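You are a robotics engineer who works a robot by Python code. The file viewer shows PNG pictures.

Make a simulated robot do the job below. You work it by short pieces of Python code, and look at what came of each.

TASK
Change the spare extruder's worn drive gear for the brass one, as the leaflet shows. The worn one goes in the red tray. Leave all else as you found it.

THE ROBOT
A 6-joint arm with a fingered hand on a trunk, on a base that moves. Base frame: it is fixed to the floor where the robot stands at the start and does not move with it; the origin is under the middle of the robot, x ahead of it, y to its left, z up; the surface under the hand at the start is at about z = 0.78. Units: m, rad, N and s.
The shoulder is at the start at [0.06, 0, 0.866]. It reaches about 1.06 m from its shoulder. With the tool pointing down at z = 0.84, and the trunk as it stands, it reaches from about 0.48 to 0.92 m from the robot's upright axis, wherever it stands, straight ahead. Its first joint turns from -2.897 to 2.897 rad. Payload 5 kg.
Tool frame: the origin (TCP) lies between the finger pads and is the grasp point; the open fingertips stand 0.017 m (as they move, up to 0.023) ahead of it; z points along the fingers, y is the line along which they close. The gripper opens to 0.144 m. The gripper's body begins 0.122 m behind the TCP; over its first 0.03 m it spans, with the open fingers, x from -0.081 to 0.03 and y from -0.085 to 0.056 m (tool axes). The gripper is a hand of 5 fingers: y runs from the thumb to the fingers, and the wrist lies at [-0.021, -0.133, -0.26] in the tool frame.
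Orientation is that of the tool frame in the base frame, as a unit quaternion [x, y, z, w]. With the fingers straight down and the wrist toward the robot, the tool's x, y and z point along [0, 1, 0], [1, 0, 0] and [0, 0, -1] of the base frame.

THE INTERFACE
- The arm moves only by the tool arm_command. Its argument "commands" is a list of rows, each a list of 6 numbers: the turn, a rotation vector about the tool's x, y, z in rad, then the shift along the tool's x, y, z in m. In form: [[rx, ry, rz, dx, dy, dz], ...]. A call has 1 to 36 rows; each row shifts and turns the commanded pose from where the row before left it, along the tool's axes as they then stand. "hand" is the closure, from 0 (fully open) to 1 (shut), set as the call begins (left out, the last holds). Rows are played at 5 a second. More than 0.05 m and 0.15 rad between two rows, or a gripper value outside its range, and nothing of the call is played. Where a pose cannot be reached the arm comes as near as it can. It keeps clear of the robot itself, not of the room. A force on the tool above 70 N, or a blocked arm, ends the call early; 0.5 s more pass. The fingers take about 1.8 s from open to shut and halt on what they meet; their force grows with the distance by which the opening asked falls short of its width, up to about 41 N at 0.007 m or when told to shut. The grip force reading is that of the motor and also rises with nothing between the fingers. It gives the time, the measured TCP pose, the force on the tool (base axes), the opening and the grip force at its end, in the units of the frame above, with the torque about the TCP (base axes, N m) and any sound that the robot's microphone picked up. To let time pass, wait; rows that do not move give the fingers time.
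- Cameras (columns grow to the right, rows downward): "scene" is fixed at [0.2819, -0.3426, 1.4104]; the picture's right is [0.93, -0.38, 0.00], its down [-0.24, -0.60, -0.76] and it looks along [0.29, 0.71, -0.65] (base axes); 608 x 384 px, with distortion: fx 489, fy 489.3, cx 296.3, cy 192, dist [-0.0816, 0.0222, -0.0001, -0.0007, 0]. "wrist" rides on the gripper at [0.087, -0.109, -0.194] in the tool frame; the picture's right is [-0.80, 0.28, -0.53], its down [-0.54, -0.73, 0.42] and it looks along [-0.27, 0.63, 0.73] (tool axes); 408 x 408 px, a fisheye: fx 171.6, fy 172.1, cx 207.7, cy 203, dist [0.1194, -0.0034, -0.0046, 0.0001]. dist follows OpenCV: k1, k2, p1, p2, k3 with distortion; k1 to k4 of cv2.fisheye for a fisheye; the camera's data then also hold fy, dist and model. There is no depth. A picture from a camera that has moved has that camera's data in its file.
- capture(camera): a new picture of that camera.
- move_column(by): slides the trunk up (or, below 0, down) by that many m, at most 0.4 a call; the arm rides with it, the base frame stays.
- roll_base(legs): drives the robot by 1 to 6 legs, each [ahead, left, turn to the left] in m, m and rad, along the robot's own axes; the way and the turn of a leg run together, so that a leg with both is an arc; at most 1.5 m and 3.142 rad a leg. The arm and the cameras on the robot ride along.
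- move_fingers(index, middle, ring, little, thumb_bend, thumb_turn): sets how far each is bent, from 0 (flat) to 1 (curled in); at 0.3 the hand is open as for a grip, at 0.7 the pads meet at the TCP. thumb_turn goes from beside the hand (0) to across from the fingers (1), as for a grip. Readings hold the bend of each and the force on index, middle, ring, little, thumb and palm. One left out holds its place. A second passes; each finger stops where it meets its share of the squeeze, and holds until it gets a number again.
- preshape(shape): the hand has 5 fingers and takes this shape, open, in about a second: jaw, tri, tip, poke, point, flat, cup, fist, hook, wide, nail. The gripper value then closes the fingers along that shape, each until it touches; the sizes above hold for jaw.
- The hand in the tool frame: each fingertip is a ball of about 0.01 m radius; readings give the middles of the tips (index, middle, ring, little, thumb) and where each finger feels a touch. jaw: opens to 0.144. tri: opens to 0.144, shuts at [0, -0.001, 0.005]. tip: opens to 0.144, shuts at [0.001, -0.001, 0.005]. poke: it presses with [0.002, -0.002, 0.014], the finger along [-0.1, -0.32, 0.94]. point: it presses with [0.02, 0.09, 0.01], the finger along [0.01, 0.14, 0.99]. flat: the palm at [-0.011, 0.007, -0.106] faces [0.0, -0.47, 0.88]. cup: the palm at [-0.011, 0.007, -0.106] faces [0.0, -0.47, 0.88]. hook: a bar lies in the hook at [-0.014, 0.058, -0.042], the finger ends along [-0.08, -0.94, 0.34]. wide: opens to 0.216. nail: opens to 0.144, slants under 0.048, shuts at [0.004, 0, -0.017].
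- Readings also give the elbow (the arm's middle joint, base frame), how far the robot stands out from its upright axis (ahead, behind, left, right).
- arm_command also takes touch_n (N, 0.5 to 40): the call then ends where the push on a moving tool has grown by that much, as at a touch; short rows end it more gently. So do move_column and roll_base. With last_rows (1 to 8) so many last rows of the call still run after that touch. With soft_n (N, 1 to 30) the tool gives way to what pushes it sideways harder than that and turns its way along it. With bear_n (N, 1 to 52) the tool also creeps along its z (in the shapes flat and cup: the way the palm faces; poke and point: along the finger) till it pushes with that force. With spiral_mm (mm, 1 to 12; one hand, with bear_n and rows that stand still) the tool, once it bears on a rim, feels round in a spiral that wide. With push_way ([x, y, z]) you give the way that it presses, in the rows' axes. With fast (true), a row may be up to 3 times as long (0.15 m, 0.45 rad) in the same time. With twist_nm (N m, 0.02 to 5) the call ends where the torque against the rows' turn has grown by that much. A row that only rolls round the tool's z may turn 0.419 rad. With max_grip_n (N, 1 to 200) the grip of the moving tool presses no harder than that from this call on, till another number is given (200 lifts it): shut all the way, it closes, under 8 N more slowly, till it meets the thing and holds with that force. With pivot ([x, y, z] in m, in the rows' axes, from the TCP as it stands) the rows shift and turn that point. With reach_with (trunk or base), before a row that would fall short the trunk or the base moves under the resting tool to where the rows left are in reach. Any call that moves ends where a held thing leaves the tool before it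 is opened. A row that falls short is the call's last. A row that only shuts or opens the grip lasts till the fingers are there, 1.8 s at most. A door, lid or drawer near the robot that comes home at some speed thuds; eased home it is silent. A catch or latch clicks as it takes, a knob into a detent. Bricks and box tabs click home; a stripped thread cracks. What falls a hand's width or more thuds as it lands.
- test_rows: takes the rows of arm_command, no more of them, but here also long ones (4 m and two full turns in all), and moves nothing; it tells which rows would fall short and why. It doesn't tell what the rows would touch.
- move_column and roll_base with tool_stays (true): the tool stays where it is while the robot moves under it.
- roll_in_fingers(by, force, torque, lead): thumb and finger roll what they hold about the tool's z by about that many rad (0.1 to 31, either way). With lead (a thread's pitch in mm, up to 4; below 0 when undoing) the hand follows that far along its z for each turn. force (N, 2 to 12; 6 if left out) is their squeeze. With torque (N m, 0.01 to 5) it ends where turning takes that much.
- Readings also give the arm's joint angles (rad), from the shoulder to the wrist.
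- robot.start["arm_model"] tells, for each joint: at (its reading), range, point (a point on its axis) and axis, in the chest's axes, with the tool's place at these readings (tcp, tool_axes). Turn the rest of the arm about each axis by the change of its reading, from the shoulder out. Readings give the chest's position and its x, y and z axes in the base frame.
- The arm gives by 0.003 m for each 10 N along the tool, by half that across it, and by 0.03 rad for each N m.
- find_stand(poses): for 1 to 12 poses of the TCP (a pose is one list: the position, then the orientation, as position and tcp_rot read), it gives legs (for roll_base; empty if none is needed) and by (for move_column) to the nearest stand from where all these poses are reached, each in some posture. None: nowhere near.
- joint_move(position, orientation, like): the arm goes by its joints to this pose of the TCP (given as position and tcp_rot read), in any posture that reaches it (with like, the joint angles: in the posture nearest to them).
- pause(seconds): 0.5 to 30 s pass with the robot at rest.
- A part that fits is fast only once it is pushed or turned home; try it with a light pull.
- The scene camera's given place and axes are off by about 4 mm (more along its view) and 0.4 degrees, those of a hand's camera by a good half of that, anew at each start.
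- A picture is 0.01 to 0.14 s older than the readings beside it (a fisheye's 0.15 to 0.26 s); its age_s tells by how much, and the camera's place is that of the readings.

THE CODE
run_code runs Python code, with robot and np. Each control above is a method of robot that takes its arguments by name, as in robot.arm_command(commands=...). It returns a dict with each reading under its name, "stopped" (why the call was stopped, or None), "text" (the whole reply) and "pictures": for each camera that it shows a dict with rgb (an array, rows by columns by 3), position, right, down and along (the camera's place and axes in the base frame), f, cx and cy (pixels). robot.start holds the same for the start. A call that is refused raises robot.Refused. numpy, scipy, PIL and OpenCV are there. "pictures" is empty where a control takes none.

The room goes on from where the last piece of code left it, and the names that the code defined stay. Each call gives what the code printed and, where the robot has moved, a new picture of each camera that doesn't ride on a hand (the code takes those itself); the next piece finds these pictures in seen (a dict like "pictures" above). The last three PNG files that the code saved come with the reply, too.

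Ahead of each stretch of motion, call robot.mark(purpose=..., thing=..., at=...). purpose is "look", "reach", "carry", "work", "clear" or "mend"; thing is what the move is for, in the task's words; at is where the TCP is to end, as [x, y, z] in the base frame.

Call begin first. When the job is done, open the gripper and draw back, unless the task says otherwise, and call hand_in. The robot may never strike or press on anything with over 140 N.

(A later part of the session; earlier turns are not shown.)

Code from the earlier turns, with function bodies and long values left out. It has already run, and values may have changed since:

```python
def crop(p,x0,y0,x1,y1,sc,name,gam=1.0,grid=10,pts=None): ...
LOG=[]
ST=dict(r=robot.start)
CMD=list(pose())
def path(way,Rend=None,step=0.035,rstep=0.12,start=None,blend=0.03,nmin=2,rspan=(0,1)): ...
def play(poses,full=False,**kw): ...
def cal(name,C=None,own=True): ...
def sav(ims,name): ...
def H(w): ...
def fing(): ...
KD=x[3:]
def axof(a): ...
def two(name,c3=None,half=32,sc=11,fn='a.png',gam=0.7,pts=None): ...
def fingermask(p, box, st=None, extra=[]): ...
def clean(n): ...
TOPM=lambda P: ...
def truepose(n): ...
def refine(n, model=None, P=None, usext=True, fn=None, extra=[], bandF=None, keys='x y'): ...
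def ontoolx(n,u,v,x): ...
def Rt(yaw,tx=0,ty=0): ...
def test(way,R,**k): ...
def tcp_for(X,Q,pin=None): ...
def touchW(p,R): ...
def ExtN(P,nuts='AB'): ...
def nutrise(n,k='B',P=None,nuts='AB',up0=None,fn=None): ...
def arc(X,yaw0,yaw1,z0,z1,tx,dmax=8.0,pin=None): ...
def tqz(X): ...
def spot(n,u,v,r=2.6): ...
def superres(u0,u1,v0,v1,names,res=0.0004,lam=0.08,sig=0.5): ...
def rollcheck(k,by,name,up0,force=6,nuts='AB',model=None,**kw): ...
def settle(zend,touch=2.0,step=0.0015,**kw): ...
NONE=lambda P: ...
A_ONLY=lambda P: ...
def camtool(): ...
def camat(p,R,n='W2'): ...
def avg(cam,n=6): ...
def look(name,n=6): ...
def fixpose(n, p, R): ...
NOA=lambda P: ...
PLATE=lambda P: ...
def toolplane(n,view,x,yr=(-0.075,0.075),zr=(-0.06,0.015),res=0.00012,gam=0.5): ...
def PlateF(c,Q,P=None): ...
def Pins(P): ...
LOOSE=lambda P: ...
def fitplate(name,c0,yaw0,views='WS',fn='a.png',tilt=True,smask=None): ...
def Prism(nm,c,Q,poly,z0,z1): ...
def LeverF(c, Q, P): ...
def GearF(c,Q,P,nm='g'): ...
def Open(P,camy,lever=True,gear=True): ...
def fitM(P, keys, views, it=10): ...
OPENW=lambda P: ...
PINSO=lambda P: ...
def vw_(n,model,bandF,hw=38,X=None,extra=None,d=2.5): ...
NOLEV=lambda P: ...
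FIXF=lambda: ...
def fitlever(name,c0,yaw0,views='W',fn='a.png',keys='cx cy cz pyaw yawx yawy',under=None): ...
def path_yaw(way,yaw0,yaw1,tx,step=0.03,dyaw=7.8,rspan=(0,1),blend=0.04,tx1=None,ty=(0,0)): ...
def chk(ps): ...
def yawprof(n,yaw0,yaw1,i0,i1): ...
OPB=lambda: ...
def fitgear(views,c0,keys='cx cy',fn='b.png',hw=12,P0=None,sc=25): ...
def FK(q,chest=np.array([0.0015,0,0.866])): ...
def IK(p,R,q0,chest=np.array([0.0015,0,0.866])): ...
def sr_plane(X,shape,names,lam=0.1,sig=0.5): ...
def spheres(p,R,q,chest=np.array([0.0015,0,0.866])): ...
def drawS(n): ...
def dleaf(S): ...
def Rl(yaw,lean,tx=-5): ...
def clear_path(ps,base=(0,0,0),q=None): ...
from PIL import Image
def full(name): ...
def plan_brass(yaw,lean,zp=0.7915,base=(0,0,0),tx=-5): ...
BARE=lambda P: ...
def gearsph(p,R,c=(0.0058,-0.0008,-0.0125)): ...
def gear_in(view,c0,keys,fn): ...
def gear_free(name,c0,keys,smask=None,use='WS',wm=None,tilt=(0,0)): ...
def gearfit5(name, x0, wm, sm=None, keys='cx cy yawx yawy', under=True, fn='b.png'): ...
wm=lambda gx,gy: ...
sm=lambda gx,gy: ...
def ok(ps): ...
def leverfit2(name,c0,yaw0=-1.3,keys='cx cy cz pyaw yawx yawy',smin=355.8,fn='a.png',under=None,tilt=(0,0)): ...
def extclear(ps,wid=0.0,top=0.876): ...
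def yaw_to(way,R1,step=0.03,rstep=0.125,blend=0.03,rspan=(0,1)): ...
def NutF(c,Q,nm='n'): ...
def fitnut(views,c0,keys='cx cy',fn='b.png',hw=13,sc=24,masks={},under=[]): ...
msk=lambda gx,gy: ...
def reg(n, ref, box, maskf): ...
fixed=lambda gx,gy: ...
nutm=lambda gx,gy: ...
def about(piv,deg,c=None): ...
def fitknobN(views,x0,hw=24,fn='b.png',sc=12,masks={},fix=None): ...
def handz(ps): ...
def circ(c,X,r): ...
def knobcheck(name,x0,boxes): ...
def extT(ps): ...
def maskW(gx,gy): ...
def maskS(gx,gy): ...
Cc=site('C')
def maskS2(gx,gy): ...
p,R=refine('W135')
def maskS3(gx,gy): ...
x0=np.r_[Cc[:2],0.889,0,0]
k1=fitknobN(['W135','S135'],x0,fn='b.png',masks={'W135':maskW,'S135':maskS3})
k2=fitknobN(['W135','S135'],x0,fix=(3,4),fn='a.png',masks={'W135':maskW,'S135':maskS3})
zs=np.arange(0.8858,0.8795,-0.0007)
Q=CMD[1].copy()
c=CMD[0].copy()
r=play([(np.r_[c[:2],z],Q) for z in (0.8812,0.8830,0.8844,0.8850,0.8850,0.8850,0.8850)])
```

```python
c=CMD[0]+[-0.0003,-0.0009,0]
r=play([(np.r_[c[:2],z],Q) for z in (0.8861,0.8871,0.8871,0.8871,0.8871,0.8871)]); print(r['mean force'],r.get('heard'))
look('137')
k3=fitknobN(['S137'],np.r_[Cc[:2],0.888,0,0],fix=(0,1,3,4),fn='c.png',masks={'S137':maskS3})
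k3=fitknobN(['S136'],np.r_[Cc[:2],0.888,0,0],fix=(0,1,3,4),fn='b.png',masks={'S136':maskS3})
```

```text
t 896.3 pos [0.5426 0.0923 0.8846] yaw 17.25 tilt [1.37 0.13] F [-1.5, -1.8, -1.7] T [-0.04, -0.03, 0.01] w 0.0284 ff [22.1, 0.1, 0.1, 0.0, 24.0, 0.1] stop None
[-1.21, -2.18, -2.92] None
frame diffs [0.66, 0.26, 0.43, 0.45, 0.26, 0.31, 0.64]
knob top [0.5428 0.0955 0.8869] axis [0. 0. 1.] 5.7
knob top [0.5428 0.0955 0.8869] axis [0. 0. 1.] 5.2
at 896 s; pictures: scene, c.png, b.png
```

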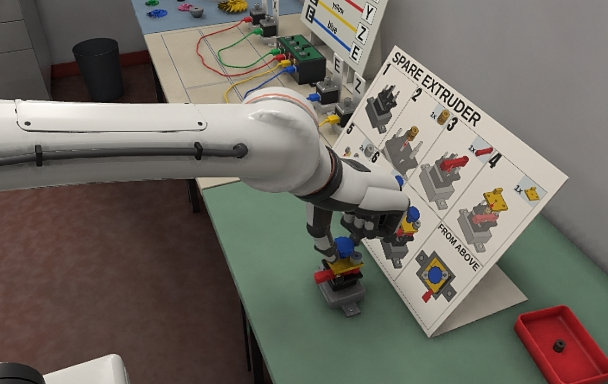

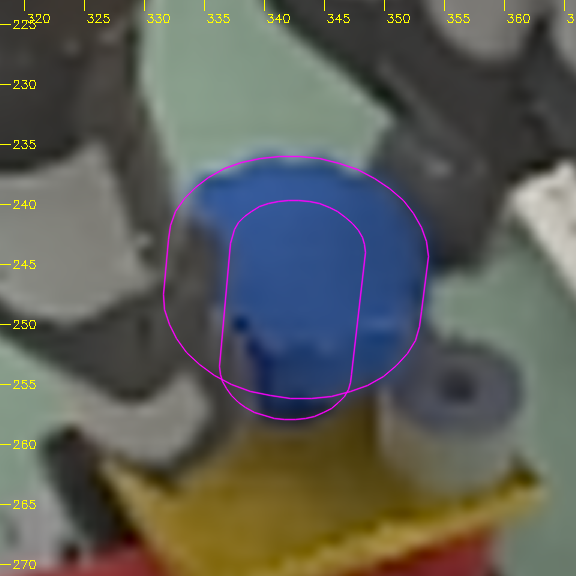

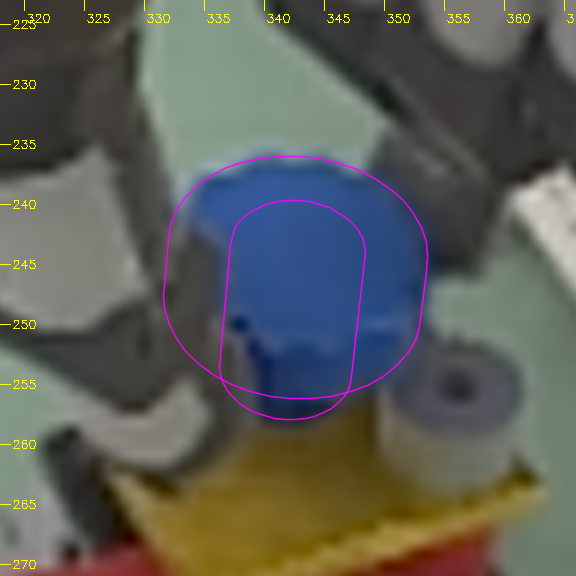

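```python
Q=CMD[1].copy(); c=CMD[0].copy()
end=np.array([0.47,0.24,1.0])
robot.mark(purpose="clear",thing="blue knob",at=end.tolist())
play([(c+[0,0,-0.0012],Q)]*4,hand=H(0.052)); fing()
if ST['r']['width']>0.04:
    ps=path([[c[0],c[1],0.95],end],Rl(10,0,-1.5),step=0.03,blend=0.04,rspan=(0.3,1)); ps+=[ps[-1]]
    clear_path(ps)
    if ok(ps):
        play(ps,hand=0.0,max_grip_n=200); print(ST['r'].get('heard'))
        look('138'); full('138')
```

```text
t 897.6 pos [0.5435 0.0944 0.8848] yaw 17.41 tilt [1.37 0.13] F [-0.3, 0.3, 0.1] T [-0.02, -0.01, 0.01] w 0.0512 ff [0.0, 0.1, 0.1, 0.0, 0.1, 0.0] stop None
tips tool [-0.0001  0.0369  0.0057] [ 0.0004 -0.0388  0.0046] mid world [0.5427 0.0943 0.8796] grip 0.0 {'mean force': [-0.3, -0.2, -0.2]}
leaflet clearance 94 mm, max x 0.610, ik err 0.0000, last elbow 1.88
12 rows every row is in reach
t 900.5 pos [0.4689 0.2394 0.9981] yaw 10.07 tilt [ 1.56 -0.11] F [0.3, -0.7, 0.5] T [0.0, -0.05, -0.02] w 0.135 ff [0.0, 0.1, 0.0, 0.0, 0.0, 0.1] stop None
None
at 901 s; pictures: scene, a.png, b.png
```

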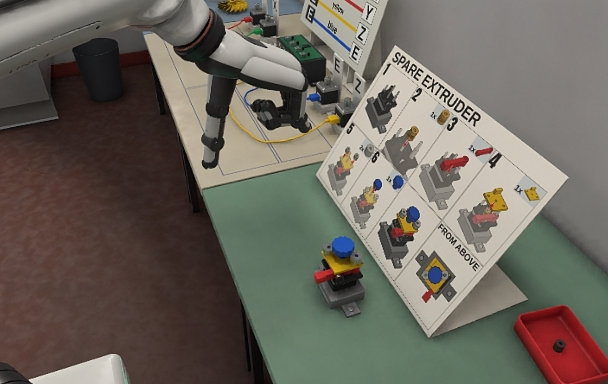

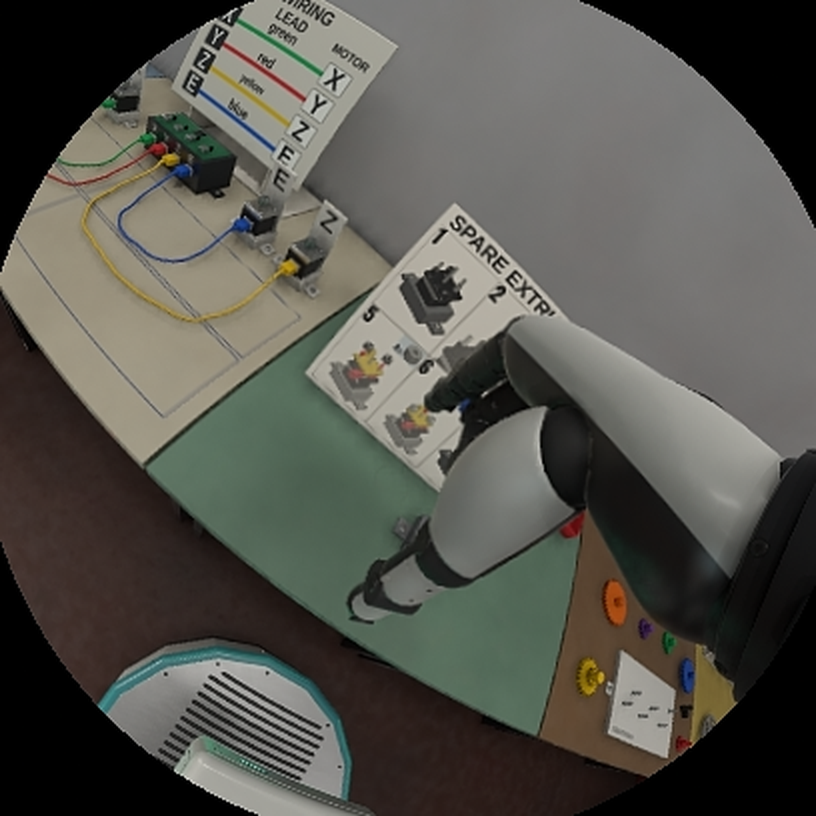

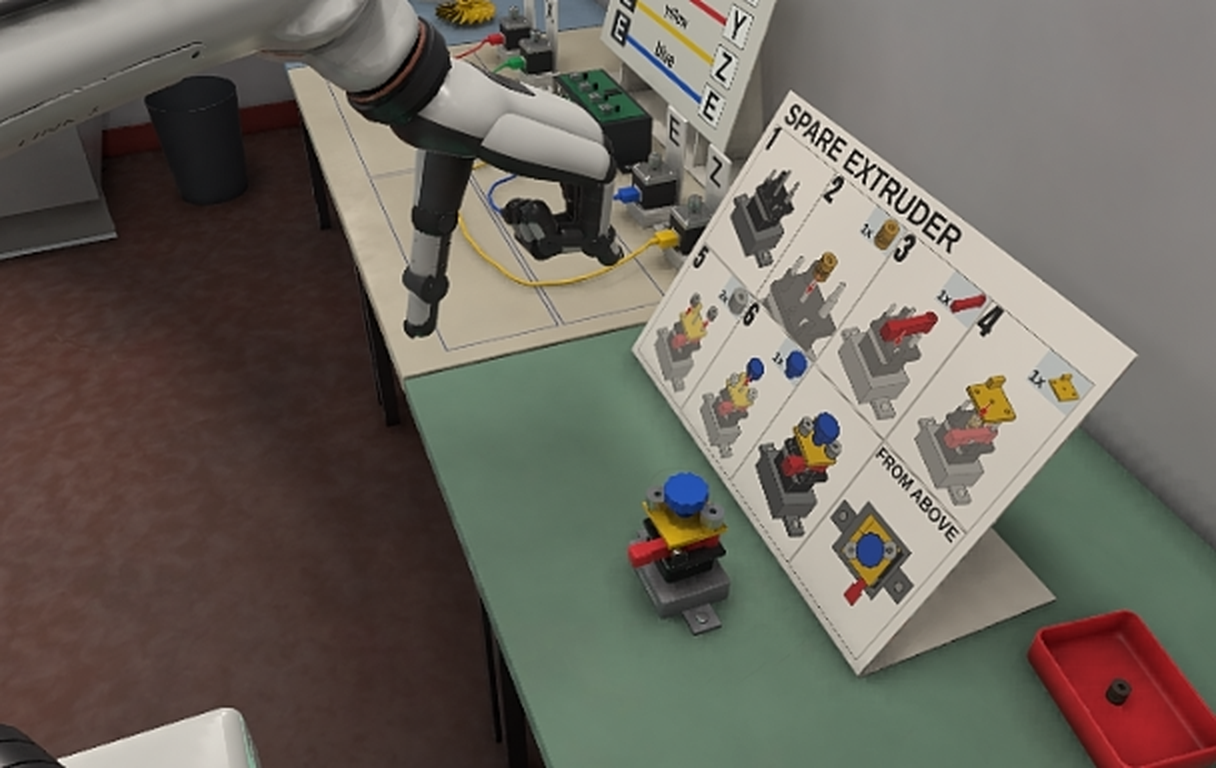

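```python
a=cal('S1'); b=cal('S138')
sav([crop(a,305,228,375,322,9,None,0.7,10),crop(b,305,228,375,322,9,None,0.7,10)],'a.png')
A=np.clip(a['rgb'],0,255).astype(np.uint8);B=np.clip(b['rgb'],0,255).astype(np.uint8)
D=np.clip(np.abs(A.astype(float)-B)*4,0,255).astype(np.uint8)
Image.fromarray(np.vstack([np.hstack([A,B]),np.hstack([D,D*0])])).resize((1824,1152),Image.LANCZOS).save('/tmp/b.png')
k3=fitknobN(['S138'],np.r_[Cc[:2],0.888,0,0],fix=(0,1,3,4),fn='c.png',hw=18)
```

```text
knob top [0.5428 0.0955 0.8873] axis [0. 0. 1.] 3.4
at 901 s; pictures: a.png, b.png, c.png
```

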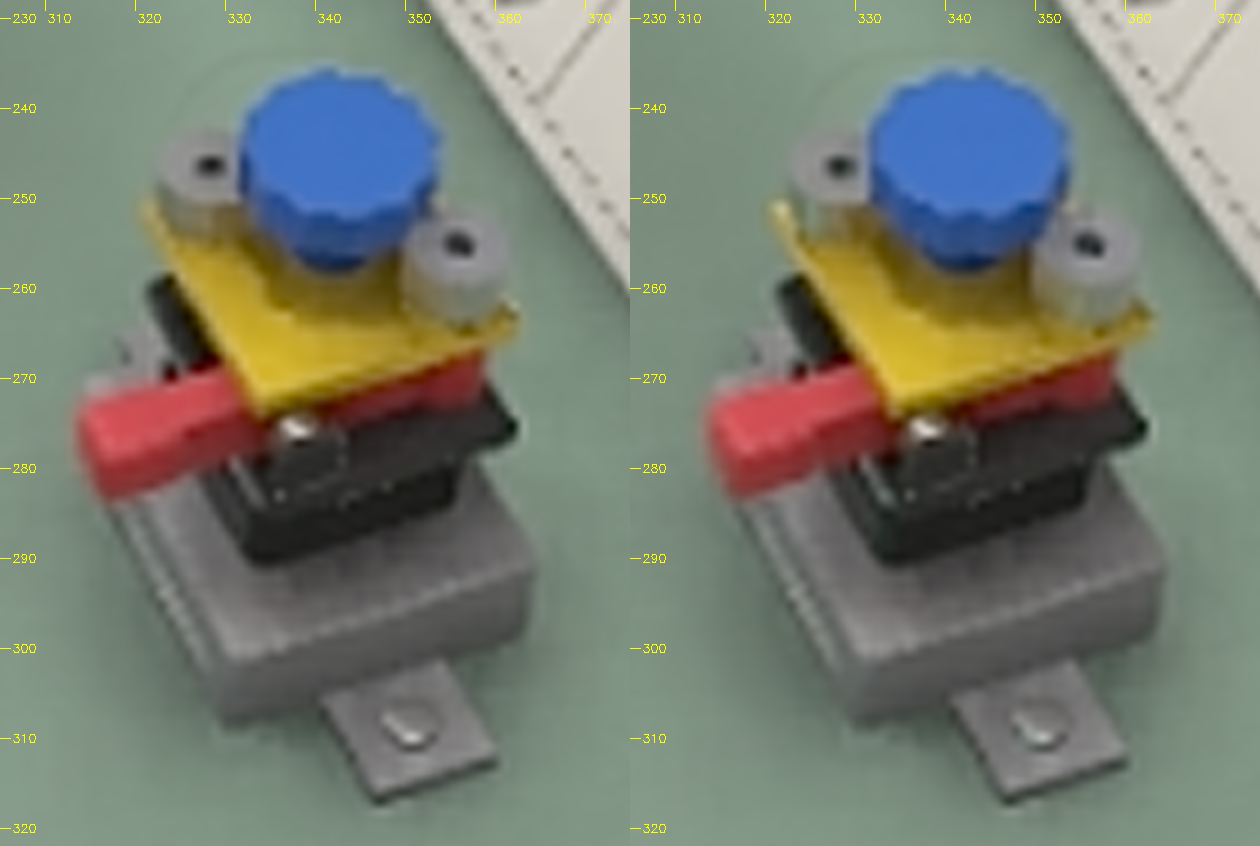

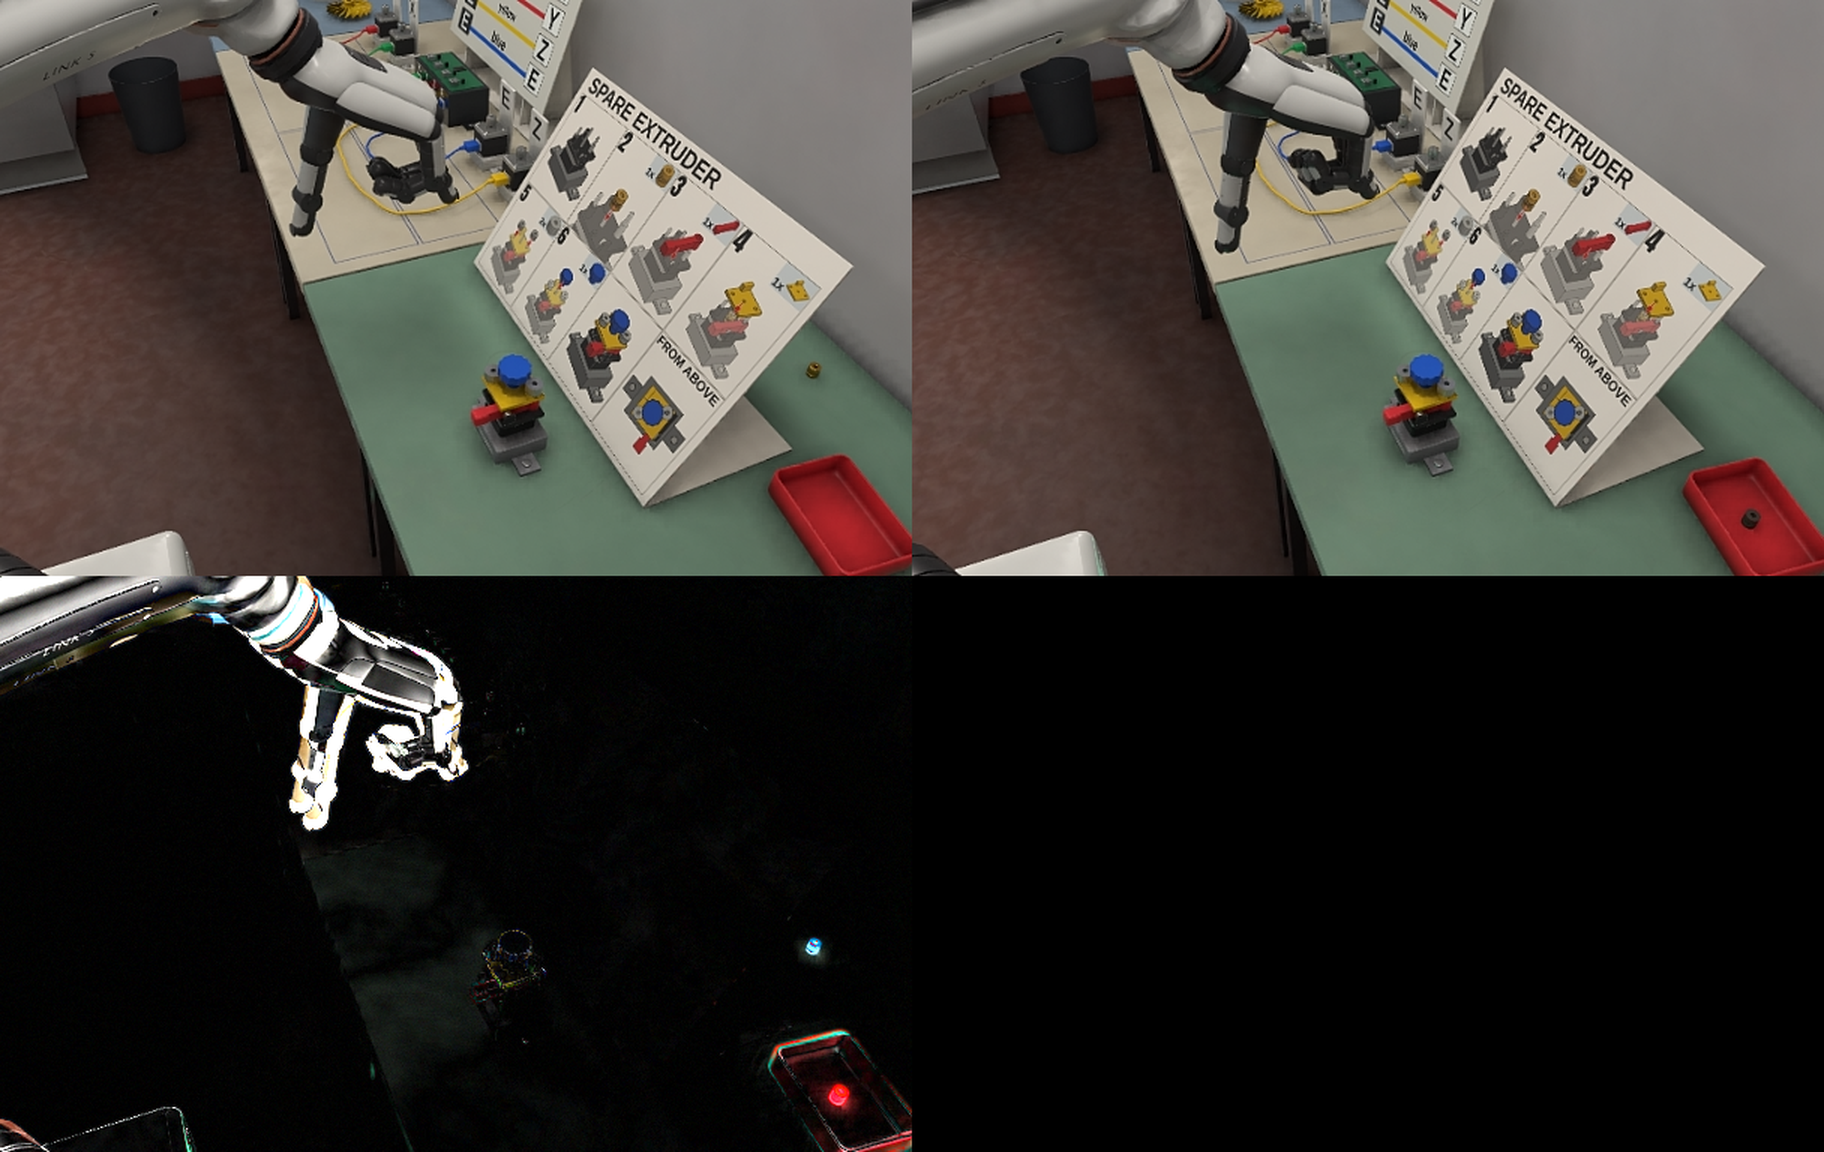

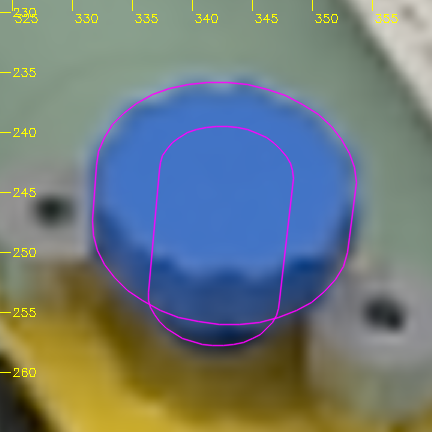

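Request:
hand_in()

```text
Handed in.
```

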